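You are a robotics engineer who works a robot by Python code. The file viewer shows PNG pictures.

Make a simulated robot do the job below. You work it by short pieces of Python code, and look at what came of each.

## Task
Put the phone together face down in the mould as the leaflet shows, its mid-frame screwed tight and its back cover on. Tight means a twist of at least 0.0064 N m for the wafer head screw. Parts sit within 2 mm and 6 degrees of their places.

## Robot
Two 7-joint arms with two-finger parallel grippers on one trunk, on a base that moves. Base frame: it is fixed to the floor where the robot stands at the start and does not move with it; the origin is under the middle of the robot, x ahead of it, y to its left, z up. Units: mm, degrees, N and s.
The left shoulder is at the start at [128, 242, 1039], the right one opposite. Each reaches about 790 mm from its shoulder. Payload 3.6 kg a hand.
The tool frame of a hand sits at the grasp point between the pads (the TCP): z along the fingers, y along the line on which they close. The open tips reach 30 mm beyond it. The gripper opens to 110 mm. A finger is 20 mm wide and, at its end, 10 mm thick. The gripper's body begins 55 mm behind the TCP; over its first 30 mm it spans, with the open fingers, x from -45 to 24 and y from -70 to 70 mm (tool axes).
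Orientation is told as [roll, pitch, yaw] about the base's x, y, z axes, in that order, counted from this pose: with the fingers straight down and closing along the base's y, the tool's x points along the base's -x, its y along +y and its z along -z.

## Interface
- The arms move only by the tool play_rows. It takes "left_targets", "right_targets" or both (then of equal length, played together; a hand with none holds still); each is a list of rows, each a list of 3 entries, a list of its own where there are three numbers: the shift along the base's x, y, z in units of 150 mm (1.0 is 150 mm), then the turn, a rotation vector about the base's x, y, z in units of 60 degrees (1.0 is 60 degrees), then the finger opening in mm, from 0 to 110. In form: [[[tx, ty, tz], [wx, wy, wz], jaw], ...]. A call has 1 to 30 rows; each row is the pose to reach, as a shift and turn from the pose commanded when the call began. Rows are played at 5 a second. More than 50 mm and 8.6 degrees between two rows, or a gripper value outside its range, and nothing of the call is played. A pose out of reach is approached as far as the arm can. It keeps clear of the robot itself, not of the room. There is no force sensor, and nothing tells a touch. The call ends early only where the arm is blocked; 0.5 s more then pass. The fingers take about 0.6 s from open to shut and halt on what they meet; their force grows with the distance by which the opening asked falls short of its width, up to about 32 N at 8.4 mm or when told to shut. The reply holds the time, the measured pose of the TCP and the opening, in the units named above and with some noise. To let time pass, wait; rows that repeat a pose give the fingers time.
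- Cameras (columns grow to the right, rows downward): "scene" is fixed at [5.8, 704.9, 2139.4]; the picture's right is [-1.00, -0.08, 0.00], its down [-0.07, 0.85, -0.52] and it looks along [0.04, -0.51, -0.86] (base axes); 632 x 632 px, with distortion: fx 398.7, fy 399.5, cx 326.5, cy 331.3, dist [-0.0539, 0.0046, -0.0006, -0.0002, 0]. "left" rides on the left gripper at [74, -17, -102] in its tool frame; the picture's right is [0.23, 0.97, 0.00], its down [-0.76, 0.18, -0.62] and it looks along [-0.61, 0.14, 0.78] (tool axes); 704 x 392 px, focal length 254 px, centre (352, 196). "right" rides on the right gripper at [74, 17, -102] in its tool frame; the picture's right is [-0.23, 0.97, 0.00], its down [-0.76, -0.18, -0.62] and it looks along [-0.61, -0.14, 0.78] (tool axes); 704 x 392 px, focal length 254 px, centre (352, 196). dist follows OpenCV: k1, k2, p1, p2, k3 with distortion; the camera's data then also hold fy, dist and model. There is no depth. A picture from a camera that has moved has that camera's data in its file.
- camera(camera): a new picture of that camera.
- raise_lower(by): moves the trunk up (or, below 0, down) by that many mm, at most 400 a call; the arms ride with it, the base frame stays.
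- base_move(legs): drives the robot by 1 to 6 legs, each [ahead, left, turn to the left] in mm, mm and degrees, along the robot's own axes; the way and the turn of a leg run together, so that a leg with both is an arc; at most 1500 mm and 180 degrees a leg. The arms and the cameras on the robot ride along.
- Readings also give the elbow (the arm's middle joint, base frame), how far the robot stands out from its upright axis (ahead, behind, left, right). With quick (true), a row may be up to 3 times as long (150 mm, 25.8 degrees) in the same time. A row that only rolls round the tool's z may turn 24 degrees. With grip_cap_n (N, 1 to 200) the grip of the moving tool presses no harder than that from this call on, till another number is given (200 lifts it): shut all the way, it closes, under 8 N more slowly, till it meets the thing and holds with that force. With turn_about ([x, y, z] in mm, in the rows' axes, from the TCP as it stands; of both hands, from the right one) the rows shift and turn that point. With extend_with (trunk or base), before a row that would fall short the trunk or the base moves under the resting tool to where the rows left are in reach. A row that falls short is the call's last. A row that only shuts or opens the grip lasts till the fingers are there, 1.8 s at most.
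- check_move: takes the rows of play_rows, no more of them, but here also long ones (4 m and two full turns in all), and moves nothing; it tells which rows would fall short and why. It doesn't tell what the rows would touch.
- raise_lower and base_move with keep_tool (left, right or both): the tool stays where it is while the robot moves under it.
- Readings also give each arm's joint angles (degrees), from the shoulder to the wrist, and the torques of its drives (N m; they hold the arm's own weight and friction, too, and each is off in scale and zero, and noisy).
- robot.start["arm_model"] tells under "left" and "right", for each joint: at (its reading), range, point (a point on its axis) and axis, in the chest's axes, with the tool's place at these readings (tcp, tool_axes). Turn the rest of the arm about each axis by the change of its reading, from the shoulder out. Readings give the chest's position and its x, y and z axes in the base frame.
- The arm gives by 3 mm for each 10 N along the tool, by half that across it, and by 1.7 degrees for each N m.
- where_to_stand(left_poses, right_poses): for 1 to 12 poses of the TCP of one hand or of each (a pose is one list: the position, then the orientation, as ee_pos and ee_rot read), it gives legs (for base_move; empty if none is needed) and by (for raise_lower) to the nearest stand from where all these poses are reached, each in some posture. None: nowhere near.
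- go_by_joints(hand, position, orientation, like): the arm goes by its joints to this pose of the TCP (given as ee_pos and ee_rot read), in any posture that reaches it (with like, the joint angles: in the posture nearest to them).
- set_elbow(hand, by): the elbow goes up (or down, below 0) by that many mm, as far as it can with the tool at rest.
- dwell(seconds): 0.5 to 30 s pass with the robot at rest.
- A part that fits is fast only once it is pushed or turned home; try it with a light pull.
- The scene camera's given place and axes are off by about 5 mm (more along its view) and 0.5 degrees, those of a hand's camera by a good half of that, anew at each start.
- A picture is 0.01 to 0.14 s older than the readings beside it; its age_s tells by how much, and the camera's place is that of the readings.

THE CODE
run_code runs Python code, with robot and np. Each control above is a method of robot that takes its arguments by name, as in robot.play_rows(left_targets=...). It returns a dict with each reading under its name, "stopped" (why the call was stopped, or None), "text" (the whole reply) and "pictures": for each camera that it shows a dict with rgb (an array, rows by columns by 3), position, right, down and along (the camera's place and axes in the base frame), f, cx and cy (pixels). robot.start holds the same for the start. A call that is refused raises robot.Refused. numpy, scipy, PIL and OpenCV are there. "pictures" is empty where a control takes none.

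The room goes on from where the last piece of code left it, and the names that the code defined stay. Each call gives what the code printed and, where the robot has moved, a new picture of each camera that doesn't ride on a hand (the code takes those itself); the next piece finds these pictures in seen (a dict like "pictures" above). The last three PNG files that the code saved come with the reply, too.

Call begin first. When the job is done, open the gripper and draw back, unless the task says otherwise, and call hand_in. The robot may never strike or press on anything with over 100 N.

Request:
begin()

```text
The code runs in /workdir/runs/start0.
time: 0.0
left_ee_pos: [415.0, 230.0, 1019.4]
left_ee_rot: [0.0, 0.0, 0.0]
left_finger_gap: 110.1
left_joint angles: [137.3, 56.2, -88.8, 124.0, 163.7, -127.0, 116.1]
left_joint torques: [13.83, -2.89, 5.64, -2.77, 0.04, -0.27, -0.04]
left_elbow: [297.7, 485.1, 1137.9]
right_ee_pos: [408.7, -59.2, 1085.4]
right_ee_rot: [0.0, 0.1, 0.1]
right_finger_gap: 110.0
right_joint angles: [145.5, 23.7, -86.9, 105.7, -92.3, 120.1, -135.5]
right_joint torques: [17.99, 1.31, 3.44, -5.0, 0.01, 0.05, -0.01]
right_elbow: [361.7, -339.2, 1221.0]
trunk travel left (down, up): [-158.0, 605.0]
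robot x, y, heading: [-0.5, -3.3, -0.2]
stands out: [473.0, 270.0, 547.0, 397.0]
chest position: [109.5, 0.5, 1045.4]
chest axes: [[0.9529, 0.0, -0.3032], [0.0, 1.0, -0.0001], [0.3032, 0.0001, 0.9529]]
at 0 s; pictures: scene
```

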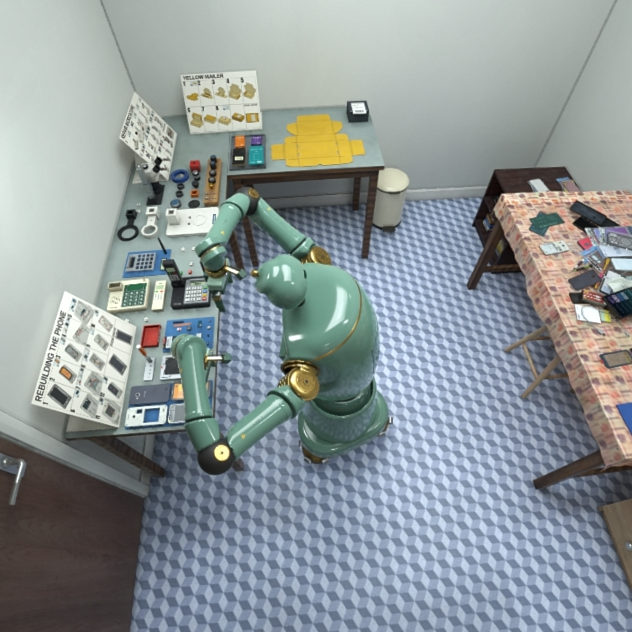

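```python
from PIL import Image
import cv2
print(robot.start.keys())
print(robot.start['arm_model'])
def save(img,name,scale=1):
    im=Image.fromarray(img)
    if scale!=1: im=im.resize((int(im.width*scale),int(im.height*scale)),Image.LANCZOS)
    im.save(name)
s=robot.start['pictures']['scene']
print({k:v for k,v in s.items() if k!='rgb'})
save(s['rgb'][230:450,20:260],'sc.png',4)
for c in ['left','right']:
    r=robot.camera(camera=c)
    p=r['pictures'][c]
    print({k:v for k,v in p.items() if k!='rgb'})
    save(p['rgb'],c+'.png',2)
```

```text
dict_keys(['stopped', 'text', 'time', 'left_ee_pos', 'left_ee_rot', 'left_finger_gap', 'left_joint angles', 'left_joint torques', 'left_elbow', 'right_ee_pos', 'right_ee_rot', 'right_finger_gap', 'right_joint angles', 'right_joint torques', 'right_elbow', 'trunk travel left (down, up)', 'robot x, y, heading', 'stands out', 'chest position', 'chest axes', 'pictures', 'arm_model'])
{'left': {'at': [137.35, 56.21, -88.84, 123.96, 163.69, -127.04, 116.08], 'range': [[-66.0, 170.0], [-23.0, 147.0], [-147.0, 147.0], [2.0, 144.0], [-164.0, 164.0], [-164.0, 164.0], [-172.0, 172.0]], 'point': [[19.3, 173.6, 0.1], [19.3, 241.6, 0.1], [54.5, 319.4, 38.4], [152.7, 484.7, 146.1], [193.2, 410.4, 192.9], [241.0, 229.2, 249.7], [257.7, 229.2, 197.3]], 'axis': [[0.0, -1.0, -0.0001], [-0.7359, -0.0001, 0.6771], [-0.3765, -0.8311, -0.4093], [0.7472, -0.0112, -0.6645], [-0.244, 0.9254, -0.2899], [-0.8933, 0.3801, 0.2399], [-0.3039, 0.0006, 0.9527]], 'slides': [False, False, False, False, False, False, False], 'tcp': [298.7, 229.1, 68.6], 'tool_axes': [[-0.9527, -0.001, -0.3039], [-0.0008, 1.0, -0.0009], [0.3039, -0.0006, -0.9527]]}, 'right': {'at': [145.47, 23.7, -86.95, 105.7, -92.31, 120.06, -135.46], 'range': [[-66.0, 170.0], [-23.0, 147.0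], [-147.0, 147.0], [2.0, 144.0], [-164.0, 164.0], [-164.0, 164.0], [-172.0, 172.0]], 'point': [[19.3, -173.8, 0.1], [19.3, -241.8, 0.1], [67.8, -279.4, 70.7], [186.4, -340.6, 246.1], [205.8, -253.5, 283.3], [212.9, -59.8, 311.4], [229.5, -59.8, 259.0]], 'axis': [[0.0, -1.0, -0.0001], [0.8242, 0.0001, -0.5663], [0.5186, -0.402, 0.7546], [-0.8351, -0.0488, 0.5479], [0.0363, 0.989, 0.1433], [-0.4276, 0.6171, -0.6605], [0.3028, 0.0002, -0.9531]], 'slides': [False, False, False, False, False, False, False], 'tcp': [270.4, -59.8, 130.3], 'tool_axes': [[-0.9531, -0.0004, -0.3028], [-0.0004, 1.0, 0.0001], [0.3028, 0.0002, -0.9531]]}}
{'position': array([   5.8,  704.9, 2139.4]), 'right': array([-0.9967, -0.081 ,  0.    ]), 'down': array([-0.0694,  0.8537, -0.5161]), 'along': array([ 0.0418, -0.5144, -0.8565]), 'f': 398.7, 'cx': 326.5, 'cy': 331.3, 'fy': 399.5, 'dist': array([-0.0539,  0.0046, -0.0006, -0.0002,  0.    ]), 'model': 'radial', 'age_s': 0.064}
{'position': array([ 342.2,  211.4, 1122.5]), 'right': array([-2.280e-01,  9.736e-01, -4.000e-04]), 'down': array([0.7621, 0.1787, 0.6223]), 'along': array([ 0.606 ,  0.1415, -0.7827]), 'f': 254.2, 'cx': 352.0, 'cy': 196.0, 'age_s': 0.025}
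{'position': array([ 334.1,  -42.8, 1189.6]), 'right': array([ 0.2254,  0.9742, -0.0012]), 'down': array([ 0.7624, -0.1755,  0.6229]), 'along': array([ 0.6066, -0.1414, -0.7823]), 'f': 254.2, 'cx': 352.0, 'cy': 196.0, 'age_s': 0.042}
at 0 s; pictures: sc.png, left.png, right.png
```

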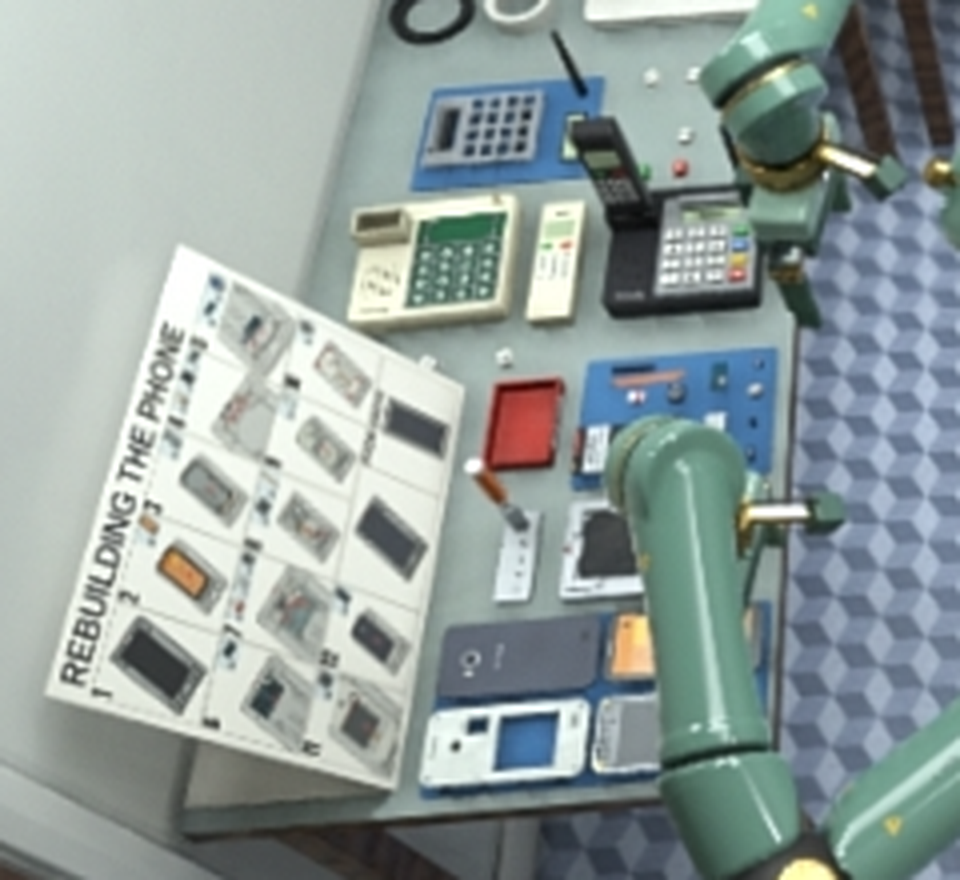

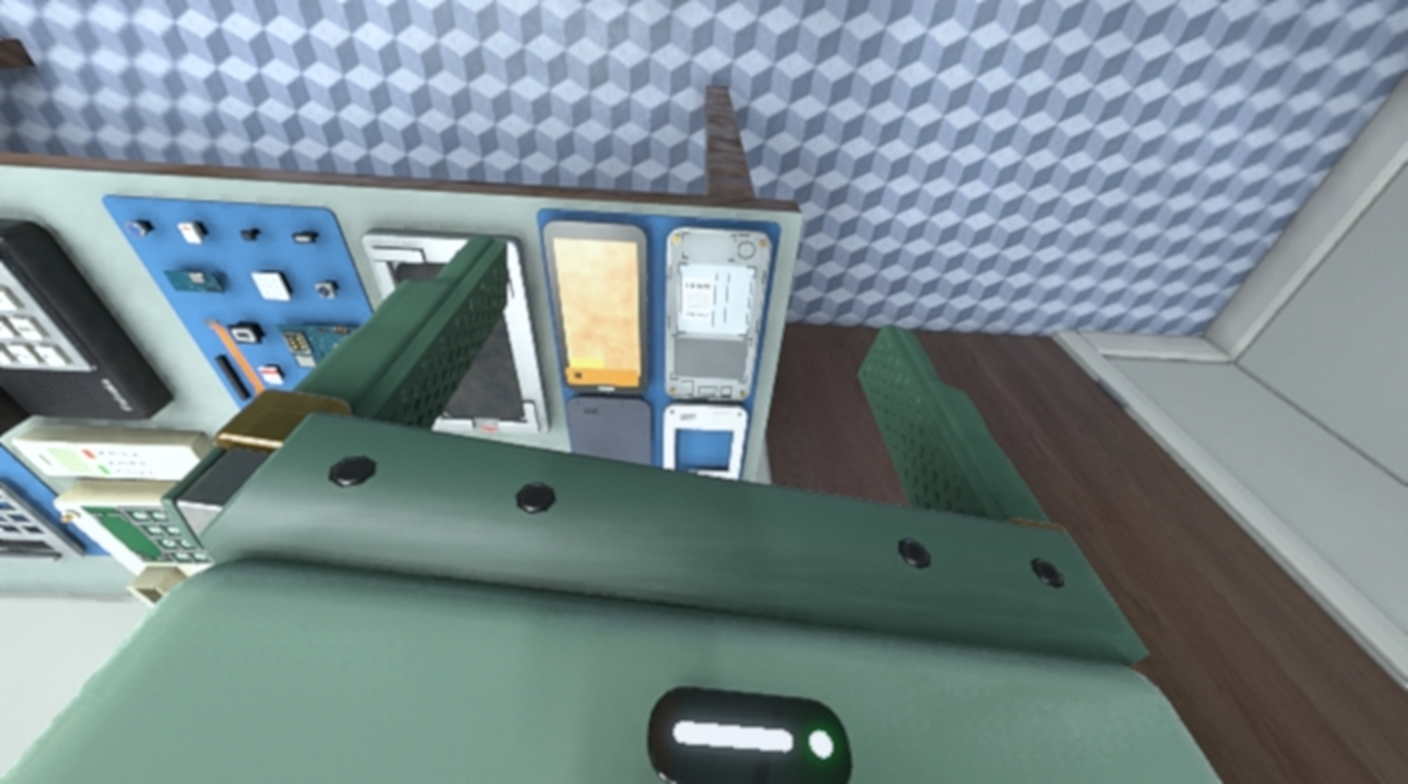

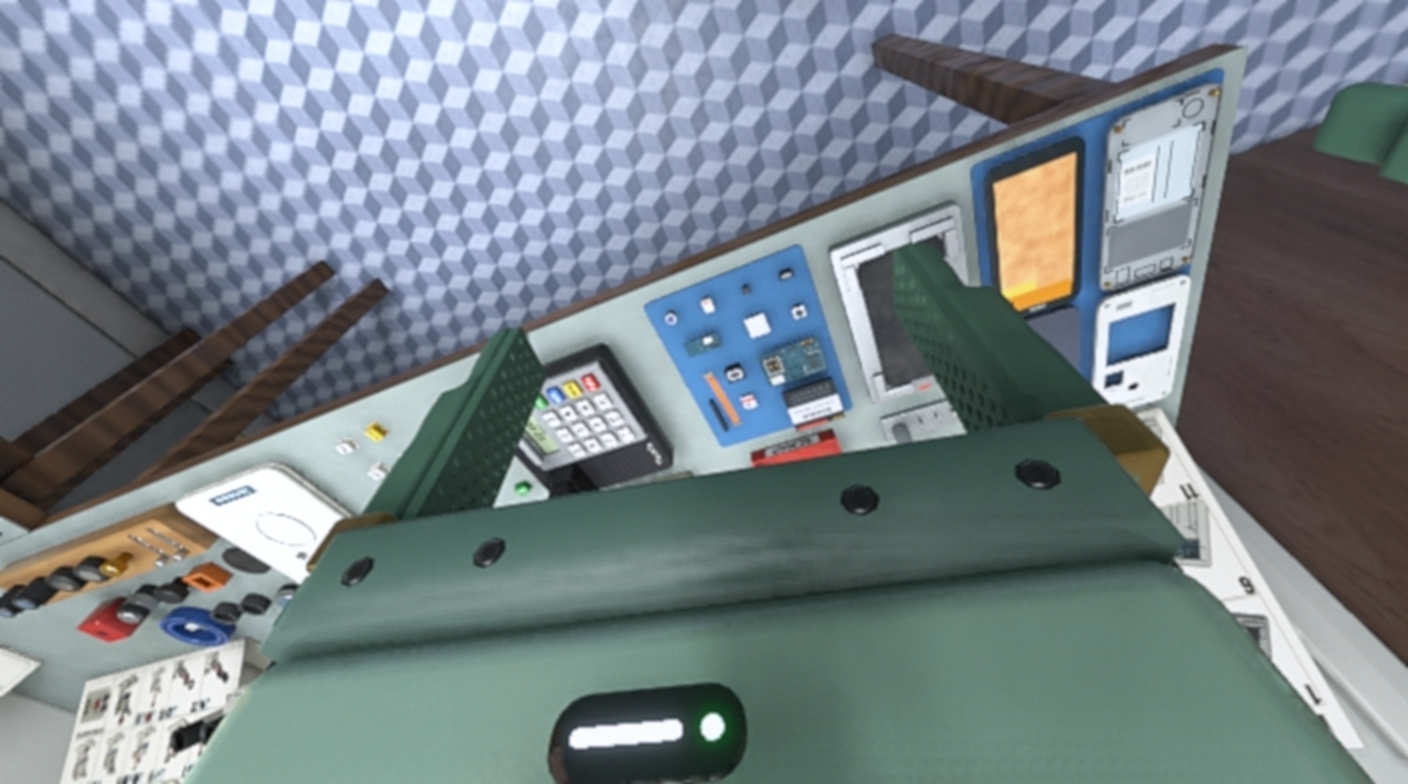

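```python
import time
from scipy.spatial.transform import Rotation as Rot
from scipy.optimize import least_squares
np.set_printoptions(precision=2,suppress=True,linewidth=150)
R0=np.diag([-1.,1,-1])
def rpy2R(r): return Rot.from_euler('xyz',r,degrees=True).as_matrix()@R0
def R2rpy(R): return Rot.from_matrix(R@R0).as_euler('xyz',degrees=True)
def ray(p,u,v):
    x=(u-p['cx'])/p['f']; y=(v-p['cy'])/p.get('fy',p['f'])
    if 'dist' in p:
        K=np.array([[p['f'],0,p['cx']],[0,p['fy'],p['cy']],[0,0,1]])
        x,y=cv2.undistortPoints(np.array([[[u,v]]],float),K,np.array(p['dist']))[0,0]
    d=p['along']+x*p['right']+y*p['down']
    return np.array(p['position'],float),d/np.linalg.norm(d)
def onz(p,u,v,z):
    o,d=ray(p,u,v); return o+d*(z-o[2])/d[2]
def tri(obs):
    A=np.zeros((3,3));b=np.zeros(3);L=[]
    for p,u,v in obs:
        o,d=ray(p,u,v);M=np.eye(3)-np.outer(d,d);A+=M;b+=M@o;L.append((o,M))
    X=np.linalg.solve(A,b)
    return X,[round(float(np.linalg.norm(M@(X-o))),2) for o,M in L]
def proj(p,X):
    X=np.asarray(X,float)-p['position']
    z=X@p['along'];x=X@p['right']/z;y=X@p['down']/z
    if 'dist' in p:
        k1,k2,p1,p2,k3=p['dist'];r2=x*x+y*y;g=1+k1*r2+k2*r2*r2
        x,y=x*g+2*p1*x*y+p2*(r2+2*x*x),y*g+p1*(r2+2*y*y)+2*p2*x*y
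    return np.stack([p['cx']+p['f']*x,p['cy']+p.get('fy',p['f'])*y],-1)
rl=robot.camera(camera='left');L0=rl['pictures']['left'];R0p=robot.camera(camera='right')['pictures']['right']
print(rl['text'])
print(tri([(L0,801/2,208/2),(R0p,1246/2,48/2),(s,20+ 0/4+ 195,428)]))
print(tri([(L0,801/2,208/2),(R0p,1246/2,48/2)]))
print(tri([(L0,104/2,197/2),(R0p,645/2,301/2),(s,20+777/4,230+348/4)]))
print(tri([(L0,272/2,286/2),(R0p,758/2,324/2)]))
```

```text
taken
(array([441.7 , 307.21, 768.56]), [3.74, 8.16, 9.05])
(array([442.76, 300.58, 781.29]), [3.38, 3.38])
(array([ 534.19, -142.33,  784.97]), [1.4, 1.58, 2.88])
(array([574.47, -49.51, 793.8 ]), [1.1, 1.1])
at 0 s; pictures: none, as the robot has not moved
```

```python
def S(u,v,z=785): return onz(s,20+u/4,230+v/4,z)
for n,(u,v) in dict(lfBL=(395,790),lfBR=(465,385),tblback=(175,835),cover=(520,660),mid=(505,745),stand=(518,560),tray=(525,425),matR=(777,348),matL=(575,490),edge=(797,320)).items(): print(n,S(u,v))
for z in [950,1000,1050,1100]: print(z,S(45,695,z),S(180,243,z))
print('driver',[S(473,467,z) for z in (850,880,910)],S(520,520,800))

CMD={'left':[np.array([415.0,230.0,1019.4]),rpy2R([0,0,0]),110.],'right':[np.array([408.7,-59.2,1085.4]),rpy2R([0,0,0]),110.]}
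LAST={}
def upd(r):
    global LAST
    if 'left_ee_pos' in r: LAST=r
    return r
def meas(h,r=None):
    r=r or LAST
    return np.array(r[h+'_ee_pos'],float),rpy2R(r[h+'_ee_rot'])
def resync(h):
    p,R=meas(h);CMD[h][0]=p;CMD[h][1]=R
def mkrows(h,wps):
    p0,Rr,_=CMD[h]
    return [[((np.array(p)-p0)/150).tolist(),(Rot.from_matrix(R@Rr.T).as_rotvec(degrees=True)/60).tolist(),float(j)] for p,R,j in wps]
def interp(a,b,step=40,astep=7.5,nmin=1):
    d=np.linalg.norm(b[0]-a[0]);rv=Rot.from_matrix(b[1]@a[1].T).as_rotvec(degrees=True)
    n=int(max(nmin,np.ceil(d/step),np.ceil(np.linalg.norm(rv)/astep)))
    return [(a[0]+(b[0]-a[0])*t,Rot.from_rotvec(rv*t,degrees=True).as_matrix()@a[1],b[2]) for t in np.arange(1,n+1)/n]
def play(h,wps,verbose=True,**kw):
    r=None
    for i in range(0,len(wps),30):
        w=wps[i:i+30]
        r=upd(robot.play_rows(**{h+'_targets':mkrows(h,w)},**kw))
        CMD[h]=[np.array(w[-1][0],float),w[-1][1],w[-1][2]]
        if r['stopped']:
            print('STOPPED',r['stopped']);print(r['text'][:600]);resync(h);raise RuntimeError('stopped')
    if verbose: st(h)
    return r
def st(h):
    p,R=meas(h)
    print(h,'t',LAST['time'],'pos',p,'err',p-CMD[h][0],'rot',LAST[h+'_ee_rot'],'gap',LAST[h+'_finger_gap'],'q',LAST[h+'_joint angles'])
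def tgt(h,p=None,rot=None,jaw=None,d=None):
    a=CMD[h]
    P=np.array(a[0] if p is None else p,float)
    if d is not None: P=P+np.array(d,float)
    R=a[1] if rot is None else (rot if np.ndim(rot)==2 else rpy2R(rot))
    return [P,R,a[2] if jaw is None else jaw]
def move(h,p=None,rot=None,jaw=None,d=None,step=40,astep=7.5,hold=0,verbose=True,**kw):
    b=tgt(h,p,rot,jaw,d)
    w=interp(CMD[h],b,step,astep);w+= [w[-1]]*hold
    return play(h,w,verbose,**kw)
def check(h,p=None,rot=None,jaw=None,d=None):
    b=tgt(h,p,rot,jaw,d);w=interp(CMD[h],b,40,8)
    if len(w)>30: w=interp(CMD[h],b,1e9,1e9,30)
    print(robot.check_move(**{h+'_targets':mkrows(h,w)})['text'])
PICS={}
def snap(h,name=None,scale=2,crop=None,flip=True):
    p=robot.camera(camera=h)['pictures'][h]
    if name:
        PICS[name]=p
        img=p['rgb']
        if crop: img=img[crop[1]:crop[3],crop[0]:crop[2]]
        if scale: save(np.ascontiguousarray(img),name+'.png',scale)
    return p
check('left',p=[560,200,1000],rot=[0,-40,0])
print(robot.camera(camera='left').keys())
```

```text
lfBL [768.37 344.08 785.  ]
lfBR [840.89 -69.66 785.  ]
tblback [951.68 402.57 785.  ]
cover [693.38 214.63 785.  ]
mid [682.54 294.72 785.  ]
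stand [726.06 116.18 785.  ]
tray [764.66 -29.   785.  ]
matR [ 532.82 -139.03  785.  ]
matL [692.99  38.22 785.  ]
edge [ 519.94 -174.48  785.  ]
950 [992.39 340.25 950.  ] [1069.83 -107.53  950.  ]
1000 [ 950.92  355.58 1000.  ] [1025.1   -73.38 1000.  ]
1050 [ 909.44  370.91 1050.  ] [ 980.37  -39.23 1050.  ]
1100 [ 867.97  386.24 1100.  ] [ 935.64   -5.07 1100.  ]
driver [array([763.68,  54.65, 850.  ]), array([746.04,  69.78, 880.  ]), array([728.41,  84.91, 910.  ])] [729.03  81.6  800.  ]
every row is in reach
dict_keys(['stopped', 'text', 'taken', 'pictures'])
at 0 s; pictures: scene
```

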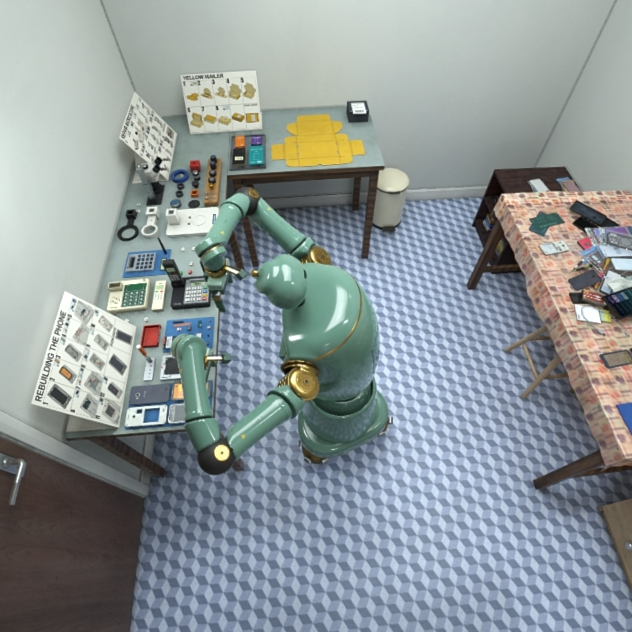

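```python
check('left',p=[660,160,1040],rot=[0,-42,10])
move('left',p=[660,160,1040],rot=[0,-42,10])
p=snap('left','lf0',2)
```

```text
every row is in reach
left t 2.0 pos [ 658.6  160.4 1039.5] err [-1.4  0.4 -0.5] rot [-0.3, -41.9, 10.3] gap 110.1 q [121.1, 32.1, -81.0, 96.9, 99.7, -112.8, 108.4]
at 2 s; pictures: scene, lf0.png
```

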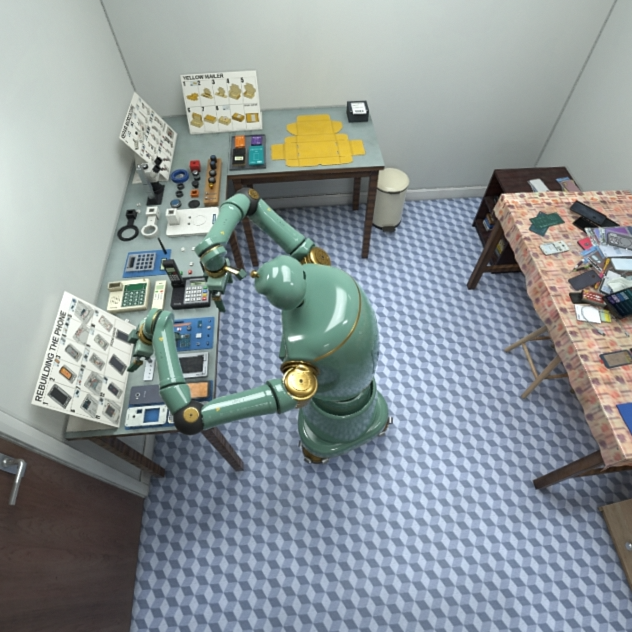

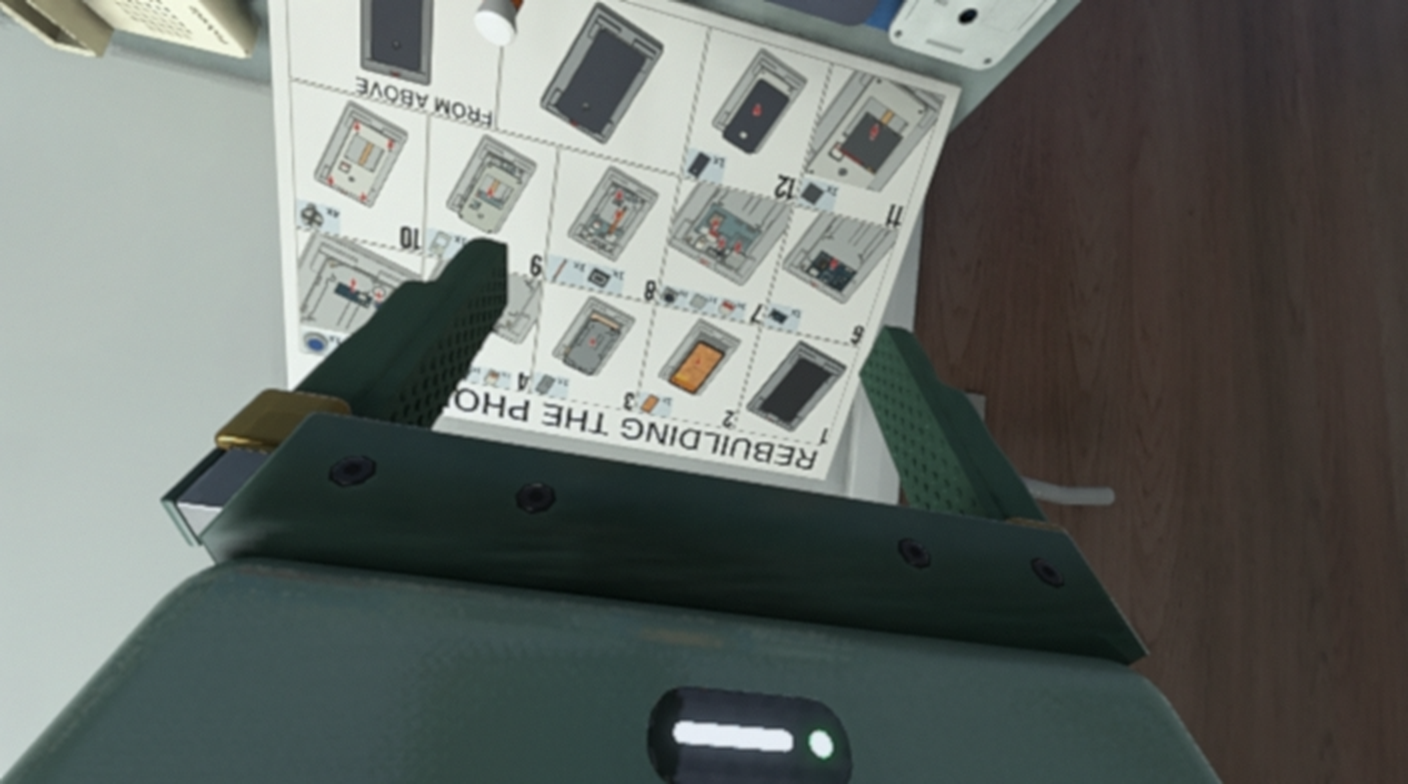

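```python
def sc(u,v): return (s,20+u/4,230+v/4)
A,e=tri([(p,961/2,88/2),sc(393,790)]);print(A,e)
B,e=tri([(p,826/2,478/2),sc(45,695)]);print(B,e)
print(tri([(p,495/2,24/2),sc(474,467)]))
move('left',p=[680,60,1060],rot=[0,-42,10])
p2=snap('left','lf1',2)
```

```text
[774.29 342.79 782.91] [2.63, 2.63]
[ 917.34  366.71 1043.49] [2.62, 2.62]
(array([729.75,  81.21, 909.58]), [3.23, 3.23])
left t 3.6 pos [ 679.7   59.9 1059.1] err [-0.3 -0.1 -0.9] rot [-0.3, -42.0, 10.2] gap 110.1 q [124.0, 13.5, -82.0, 79.5, 100.1, -113.7, 109.9]
at 4 s; pictures: scene, lf1.png
```

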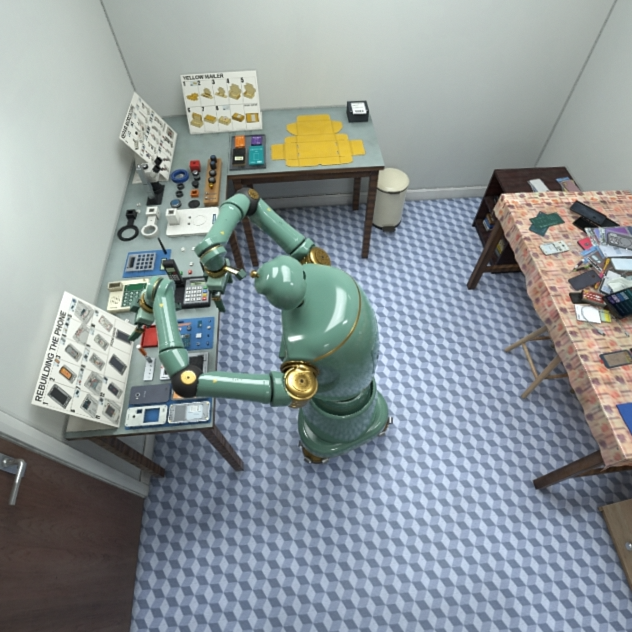

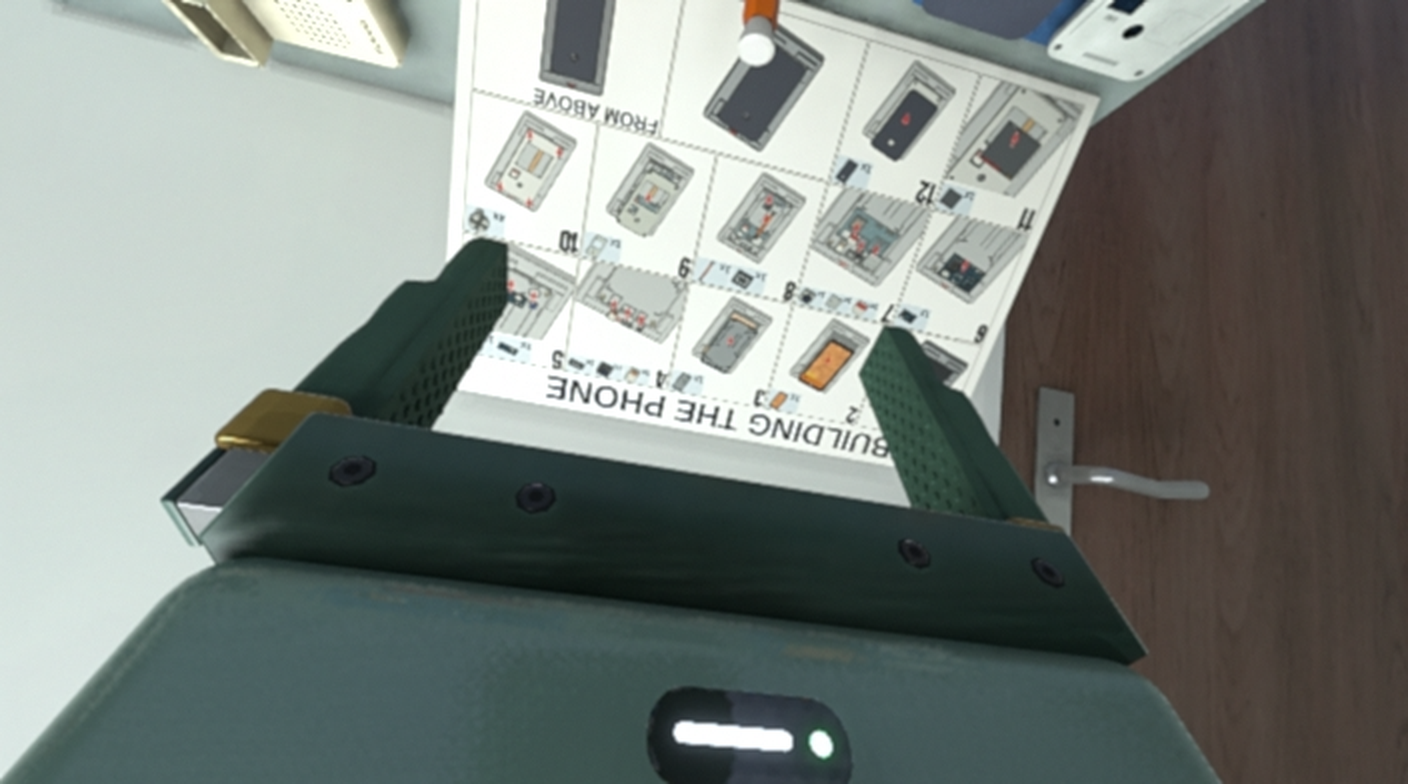

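```python
A=tri([(PICS['lf0'],961/2,88/2),(PICS['lf1'],1099/2,98/2),sc(393,790)]);print(A);A=A[0]
c1=tri([(PICS['lf0'],290/2,79/2),(PICS['lf1'],473/2,91/2)]);print(c1)
c2=tri([(PICS['lf0'],650/2,403/2),(PICS['lf1'],779/2,399/2)]);print(c2)
c3=tri([(PICS['lf0'],312/2,215/2),(PICS['lf1'],479/2,219/2)]);print(c3)
c4=tri([(PICS['lf0'],779/2,316/2),(PICS['lf1'],908/2,316/2)]);print(c4)
P=np.array([A,B,c1[0],c2[0],c3[0],c4[0]]);m=P.mean(0);n=np.linalg.svd(P-m)[2][2];n*=np.sign(n[2]);print(n,(P-m)@n)
LN=n;LR=np.cross([0,0,1],LN);LR/=np.linalg.norm(LR);LU=np.cross(LN,LR);LA=A-((A-m)@n)*n
print(LR,LU,LA)
CAMT={'left':np.array([74,-17,-102.]),'right':np.array([74,17,-102.])}
def lfpose(h,u,v,d=178,pitch=-44):
    R=rpy2R([0,pitch,np.degrees(np.arctan2(-LN[1],-LN[0]))])
    c=LA+u*LR+v*LU+d*LN
    return c-R@CAMT[h],R
for u in [60,140,220,300,370]:
  for v in [140,220]:
    P_,R_=lfpose('left',u,v);print(u,v,P_,end=' ');check('left',p=P_,rot=R_)
```

```text
(array([775.1, 342.8, 783.5]), [1.67, 1.98, 3.61])
(array([891.41, -55.4 , 867.91]), [0.25, 0.25])
(array([ 929.84,  206.52, 1011.16]), [0.03, 0.03])
(array([930.01, -40.12, 933.95]), [0.02, 0.02])
(array([874.08, 279.86, 934.9 ]), [0.28, 0.28])
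[-0.86 -0.15  0.49] [-0.05  1.58  1.8  -0.71 -1.3  -1.32]
[ 0.17 -0.98  0.  ] [0.48 0.09 0.87] [775.06 342.79 783.52]
60 140 [819.46 306.96 970.8 ] every row is in reach
60 220 [ 858.05  313.77 1040.54] left hand would fall short: row 8 (row 8: the arm is stretched; short by 24.0 mm and 0.0 degrees; no clear posture reaches the last pose from here; it does with the base 100.0 mm ahead and 0.0 to the left; it does with the tool turned by [5.0, -30.0, 0.0] degrees about the base axes; with extend_with the robot looks for a place from which the rows are in reach)
140 140 [833.36 228.18 970.8 ] every row is in reach
140 220 [ 871.96  234.99 1040.54] left hand would fall short: row 6, 7 (row 6: the arm is stretched; short by 6.0 mm and 0.0 degrees; no clear posture reaches the last pose from here; it does with the base 100.0 mm ahead and 0.0 to the left; with extend_with the robot looks for a place from which the rows are in reach)
220 140 [847.27 149.4  970.8 ] left hand would fall short: row 6 (row 6: the arm is stretched; short by 3.0 mm and 0.0 degrees; another posture of the arm reaches the last pose; with extend_with the robot looks for a place from which the rows are in reach)
220 220 [ 885.87  156.21 1040.54] left hand would fall short: row 5, 6 (row 5: the arm is stretched; short by 29.0 mm and 0.0 degrees; no clear posture reaches the last pose from here; it does with the base 100.0 mm ahead and 0.0 to the left; with extend_with the robot looks for a place from which the rows are in reach)
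300 140 [861.18  70.62 970.8 ] left hand would fall short: row 5, 6 (row 5: the arm is stretched; short by 12.0 mm and 0.0 degrees; no clear posture reaches the last pose from here; it does with the base 100.0 mm ahead and 0.0 to the left; with extend_with the robot looks for a place from which the rows are in reach)
300 220 [ 899.77   77.43 1040.54] left hand would fall short: row 4, 5, 6 (row 4: the arm is stretched; short by 19.0 mm and 0.0 degrees; no clear posture reaches the last pose from here; it does with the base 200.0 mm ahead and 0.0 to the left; with extend_with the robot looks for a place from which the rows are in reach)
370 140 [873.35   1.68 970.8 ] left hand would fall short: row 4, 5, 6 (row 4: the arm is stretched; short by 10.0 mm and 0.0 degrees; no clear posture reaches the last pose from here; it does with the base 71.0 mm ahead and -71.0 to the left and the trunk moved by -150.0; with extend_with the robot looks for a place from which the rows are in reach)
370 220 [ 911.94    8.49 1040.54] left hand would fall short: row 4, 5, 6 (row 4: the arm is stretched; short by 43.0 mm and 0.0 degrees; no clear posture reaches the last pose from here; it does with the base 200.0 mm ahead and 0.0 to the left; with extend_with the robot looks for a place from which the rows are in reach)
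at 4 s; pictures: scene
```

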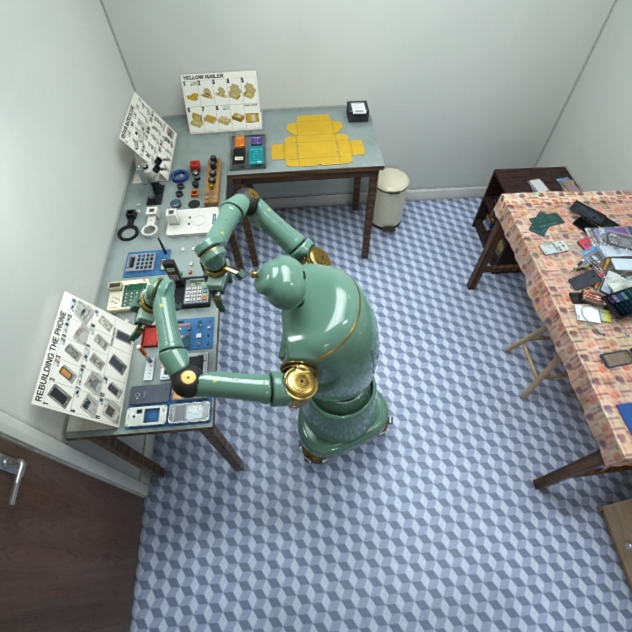

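```python
move('right',p=[340,-260,1100])
move('left',p=[540,160,1080])
r=upd(robot.base_move(legs=[[130,0,10]]));print(r['text'])
resync('left');resync('right')
for u in [60,140,220,300,370]:
  for v in [220]:
    P_,R_=lfpose('left',u,v);print(u,v,P_,end=' ');check('left',p=P_,rot=R_)
```

```text
right t 6.0 pos [ 337.9 -261.6 1101. ] err [-2.1 -1.6  1. ] rot [0.0, 0.1, 0.1] gap 110.0 q [159.5, 62.3, -91.6, 125.0, -98.7, 142.7, -164.6]
left t 7.4 pos [ 541.3  158.9 1080.9] err [ 1.3 -1.1  0.9] rot [-0.5, -42.2, 10.1] gap 110.1 q [135.2, 39.0, -83.8, 119.0, 120.3, -123.0, 129.3]
time: 9.6
left_ee_pos: [632.8, 261.6, 1078.8]
left_ee_rot: [-0.3, -41.9, 20.2]
left_finger_gap: 110.1
left_joint angles: [135.2, 38.9, -83.9, 118.8, 120.6, -123.1, 129.3]
left_joint torques: [17.09, -1.02, 5.71, -2.52, -0.8, -0.71, -0.06]
left_elbow: [407.7, 480.8, 1162.9]
right_ee_pos: [507.9, -187.4, 1100.0]
right_ee_rot: [0.0, 0.1, 10.0]
right_finger_gap: 110.0
right_joint angles: [159.5, 62.3, -91.6, 125.0, -98.6, 142.7, -164.7]
right_joint torques: [11.17, -6.97, 2.82, -5.45, -0.07, 0.02, -0.02]
right_elbow: [448.3, -445.3, 1173.1]
trunk travel left (down, up): [-157.0, 606.0]
robot x, y, heading: [130.2, 11.2, 10.2]
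stands out: [579.0, 297.0, 479.0, 568.0]
chest position: [238.8, 30.1, 1043.1]
chest axes: [[0.9378, 0.1654, -0.3053], [-0.1737, 0.9848, 0.0], [0.3006, 0.053, 0.9523]]
60 220 [ 858.05  313.77 1040.54] every row is in reach
140 220 [ 871.96  234.99 1040.54] every row is in reach
220 220 [ 885.87  156.21 1040.54] every row is in reach
300 220 [ 899.77   77.43 1040.54] left hand would fall short: row 9 (row 9: joint 2 at its end (1 is at the shoulder); short by 11.0 mm and 0.0 degrees; no clear posture reaches the last pose from here; it does with the base 100.0 mm ahead and 0.0 to the left; it does with the tool turned by [5.0, -30.0, 0.0] degrees about the base axes; with extend_with the robot looks for a place from which the rows are in reach)
370 220 [ 911.94    8.49 1040.54] left hand would fall short: row 9, 10 (row 9: joint 2 at its end (1 is at the shoulder); short by 20.0 mm and 0.0 degrees; no clear posture reaches the last pose from here; it does with the base 71.0 mm ahead and -71.0 to the left; with extend_with the robot looks for a place from which the rows are in reach)
at 10 s; pictures: scene
```

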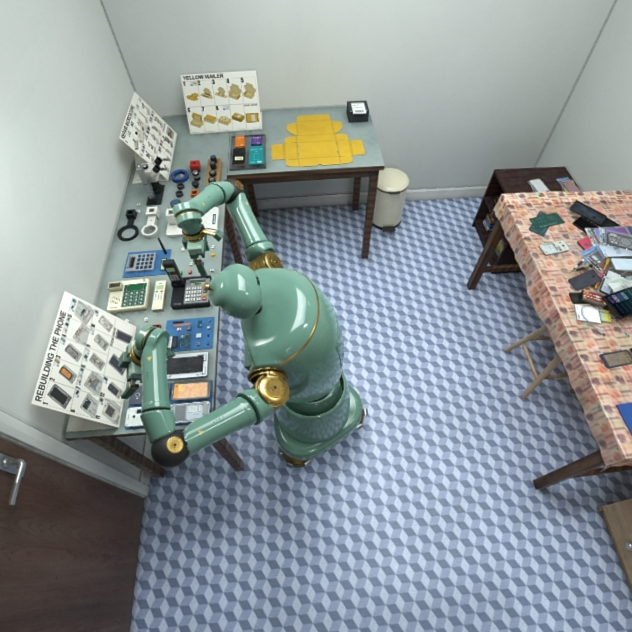

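```python
def rect(p,O,ex,ey,w,h,ppm,interp_=cv2.INTER_CUBIC):
    # image: column along ex, row along ey, from O
    xs=(np.arange(int(w*ppm))+.5)/ppm;ys=(np.arange(int(h*ppm))+.5)/ppm
    X=np.array(O)[None,None]+xs[None,:,None]*np.array(ex)+ys[:,None,None]*np.array(ey)
    uv=proj(p,X).astype(np.float32)
    return cv2.remap(p['rgb'],uv[...,0]-PXO,uv[...,1]-PXO,interp_)
PXO=0.5
def lfrect(p,u0,u1,v0,v1,ppm=6):
    return rect(p,LA+u0*LR+v1*LU,LR,-LU,u1-u0,v1-v0,ppm)
def snapn(h,name=None,n=4):
    ps=[robot.camera(camera=h)['pictures'][h] for i in range(n)]
    p=dict(ps[0]);p['rgb']=np.clip(np.mean([q['rgb'].astype(np.float32) for q in ps],0)+.5,0,255).astype(np.uint8)
    for k in ['position','right','down','along']: p[k]=np.mean([q[k] for q in ps],0)
    p['spread']=np.std([q['position'] for q in ps],0)
    if name: PICS[name]=p
    return p
P_,R_=lfpose('left',90,215,d=240);move('left',p=P_,rot=R_)
P_,R_=lfpose('left',90,215,d=178);move('left',p=P_,rot=R_,step=20)
p=snapn('left','lfa');print(p['spread'])
save(p['rgb'],'a.png',2)
save(lfrect(p,0,200,160,290,7),'b.png')
```

```text
left t 11.1 pos [ 808.1  272.9 1068.8] err [ 0.48 -1.51  2.24] rot [-0.2, -43.6, 10.2] gap 110.1 q [117.3, 25.4, -72.7, 80.7, 92.5, -104.3, 84.5]
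left t 12.4 pos [ 862.5  284.7 1039.2] err [1.65 0.89 3.01] rot [-0.2, -43.8, 10.3] gap 110.1 q [113.5, 19.3, -71.9, 65.6, 84.1, -94.2, 72.4]
[0. 0. 0.]
at 12 s; pictures: scene, a.png, b.png
```

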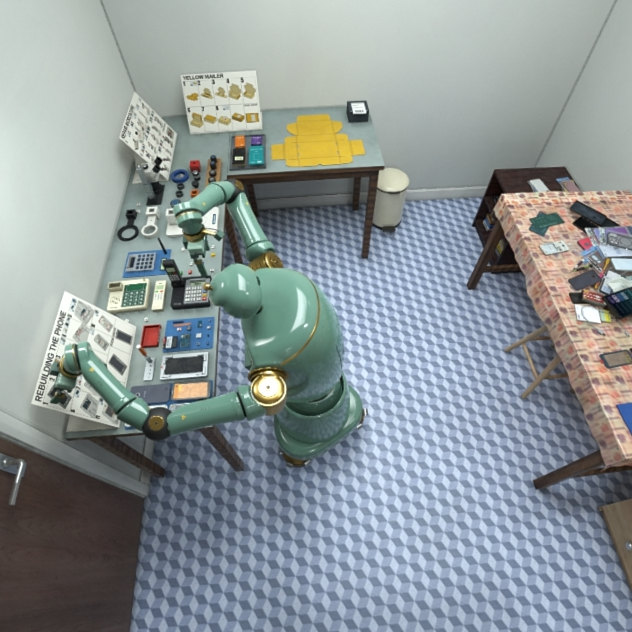

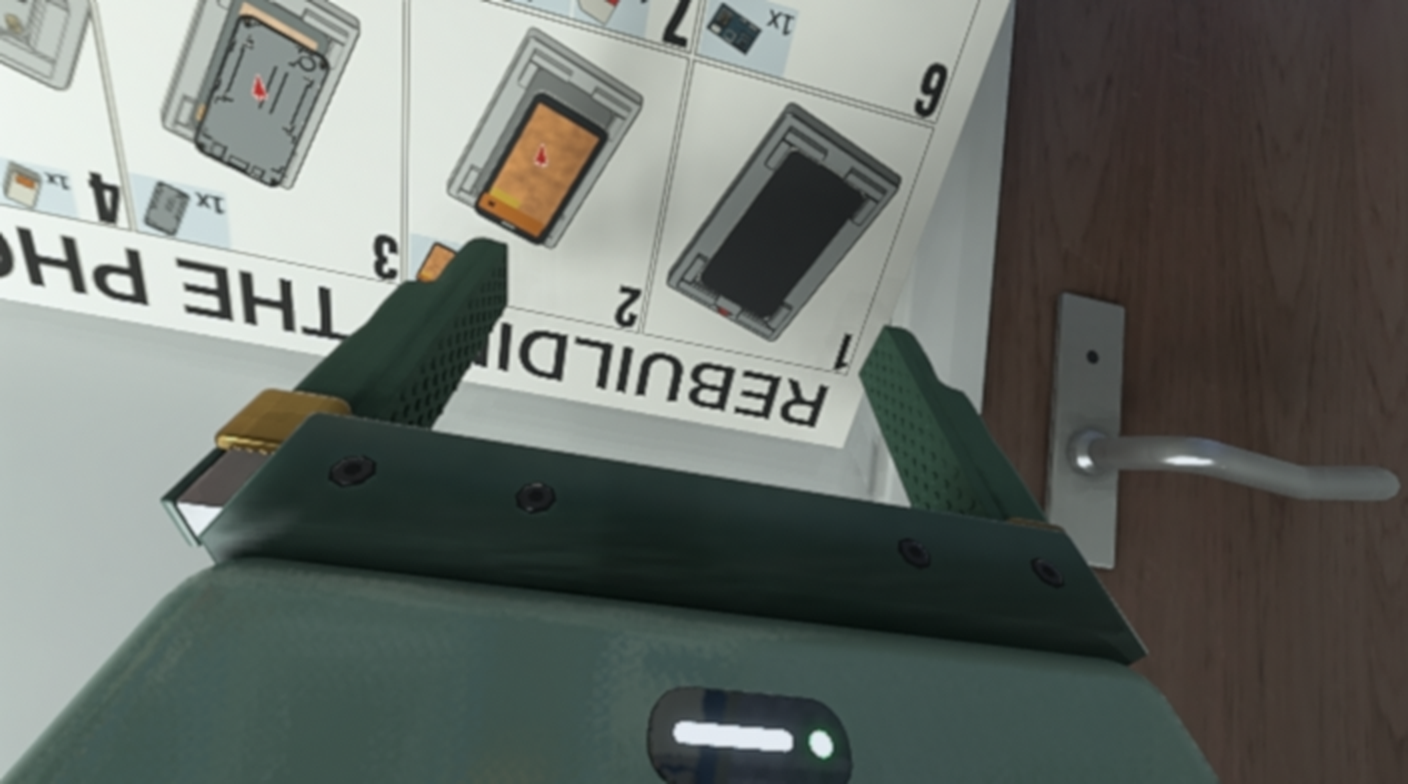

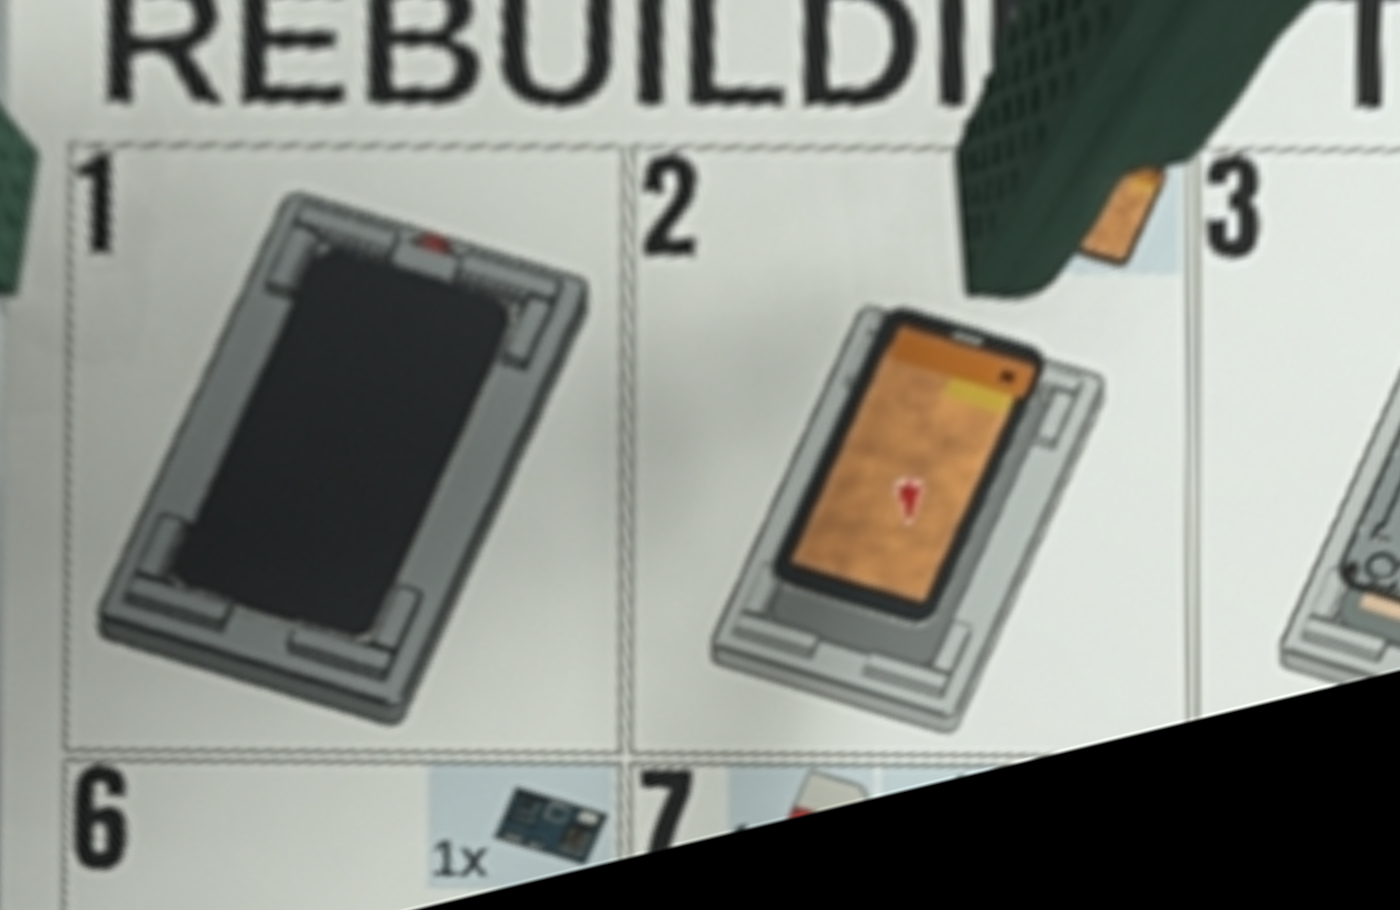

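```python
def cell(h,col,row,name,d=172,du=0,dv=0,pitch=-44,ppm=10):
    uc=50+80*col;vc=226-86*row
    P_,R_=lfpose(h,uc+du,vc+dv,d=d,pitch=pitch);move(h,p=P_,rot=R_,step=25)
    p=snap(h,name,scale=0)
    save(lfrect(p,uc-48,uc+48,vc-48,vc+48,ppm),name+'.png')
cell('left',2,0,'s3',dv=5)
cell('left',1,1,'s7',dv=5)
cell('left',0,1,'s6',dv=5)
```

```text
left t 14.0 pos [ 895.8  168.7 1049.8] err [1.22 0.8  2.61] rot [-0.2, -43.8, 10.3] gap 110.1 q [117.5, -4.1, -71.8, 39.3, 79.7, -90.4, 69.4]
left t 15.5 pos [839.4 239.7 974.8] err [0.21 0.34 2.58] rot [-0.3, -44.0, 10.2] gap 110.1 q [107.2, 20.1, -75.2, 77.9, 78.5, -94.7, 84.8]
left t 16.7 pos [826.2 318.4 975.5] err [0.92 0.26 3.28] rot [-0.3, -43.9, 10.2] gap 110.1 q [105.3, 31.0, -72.1, 82.9, 79.8, -92.2, 77.4]
at 17 s; pictures: scene, s3.png, s7.png, s6.png
```

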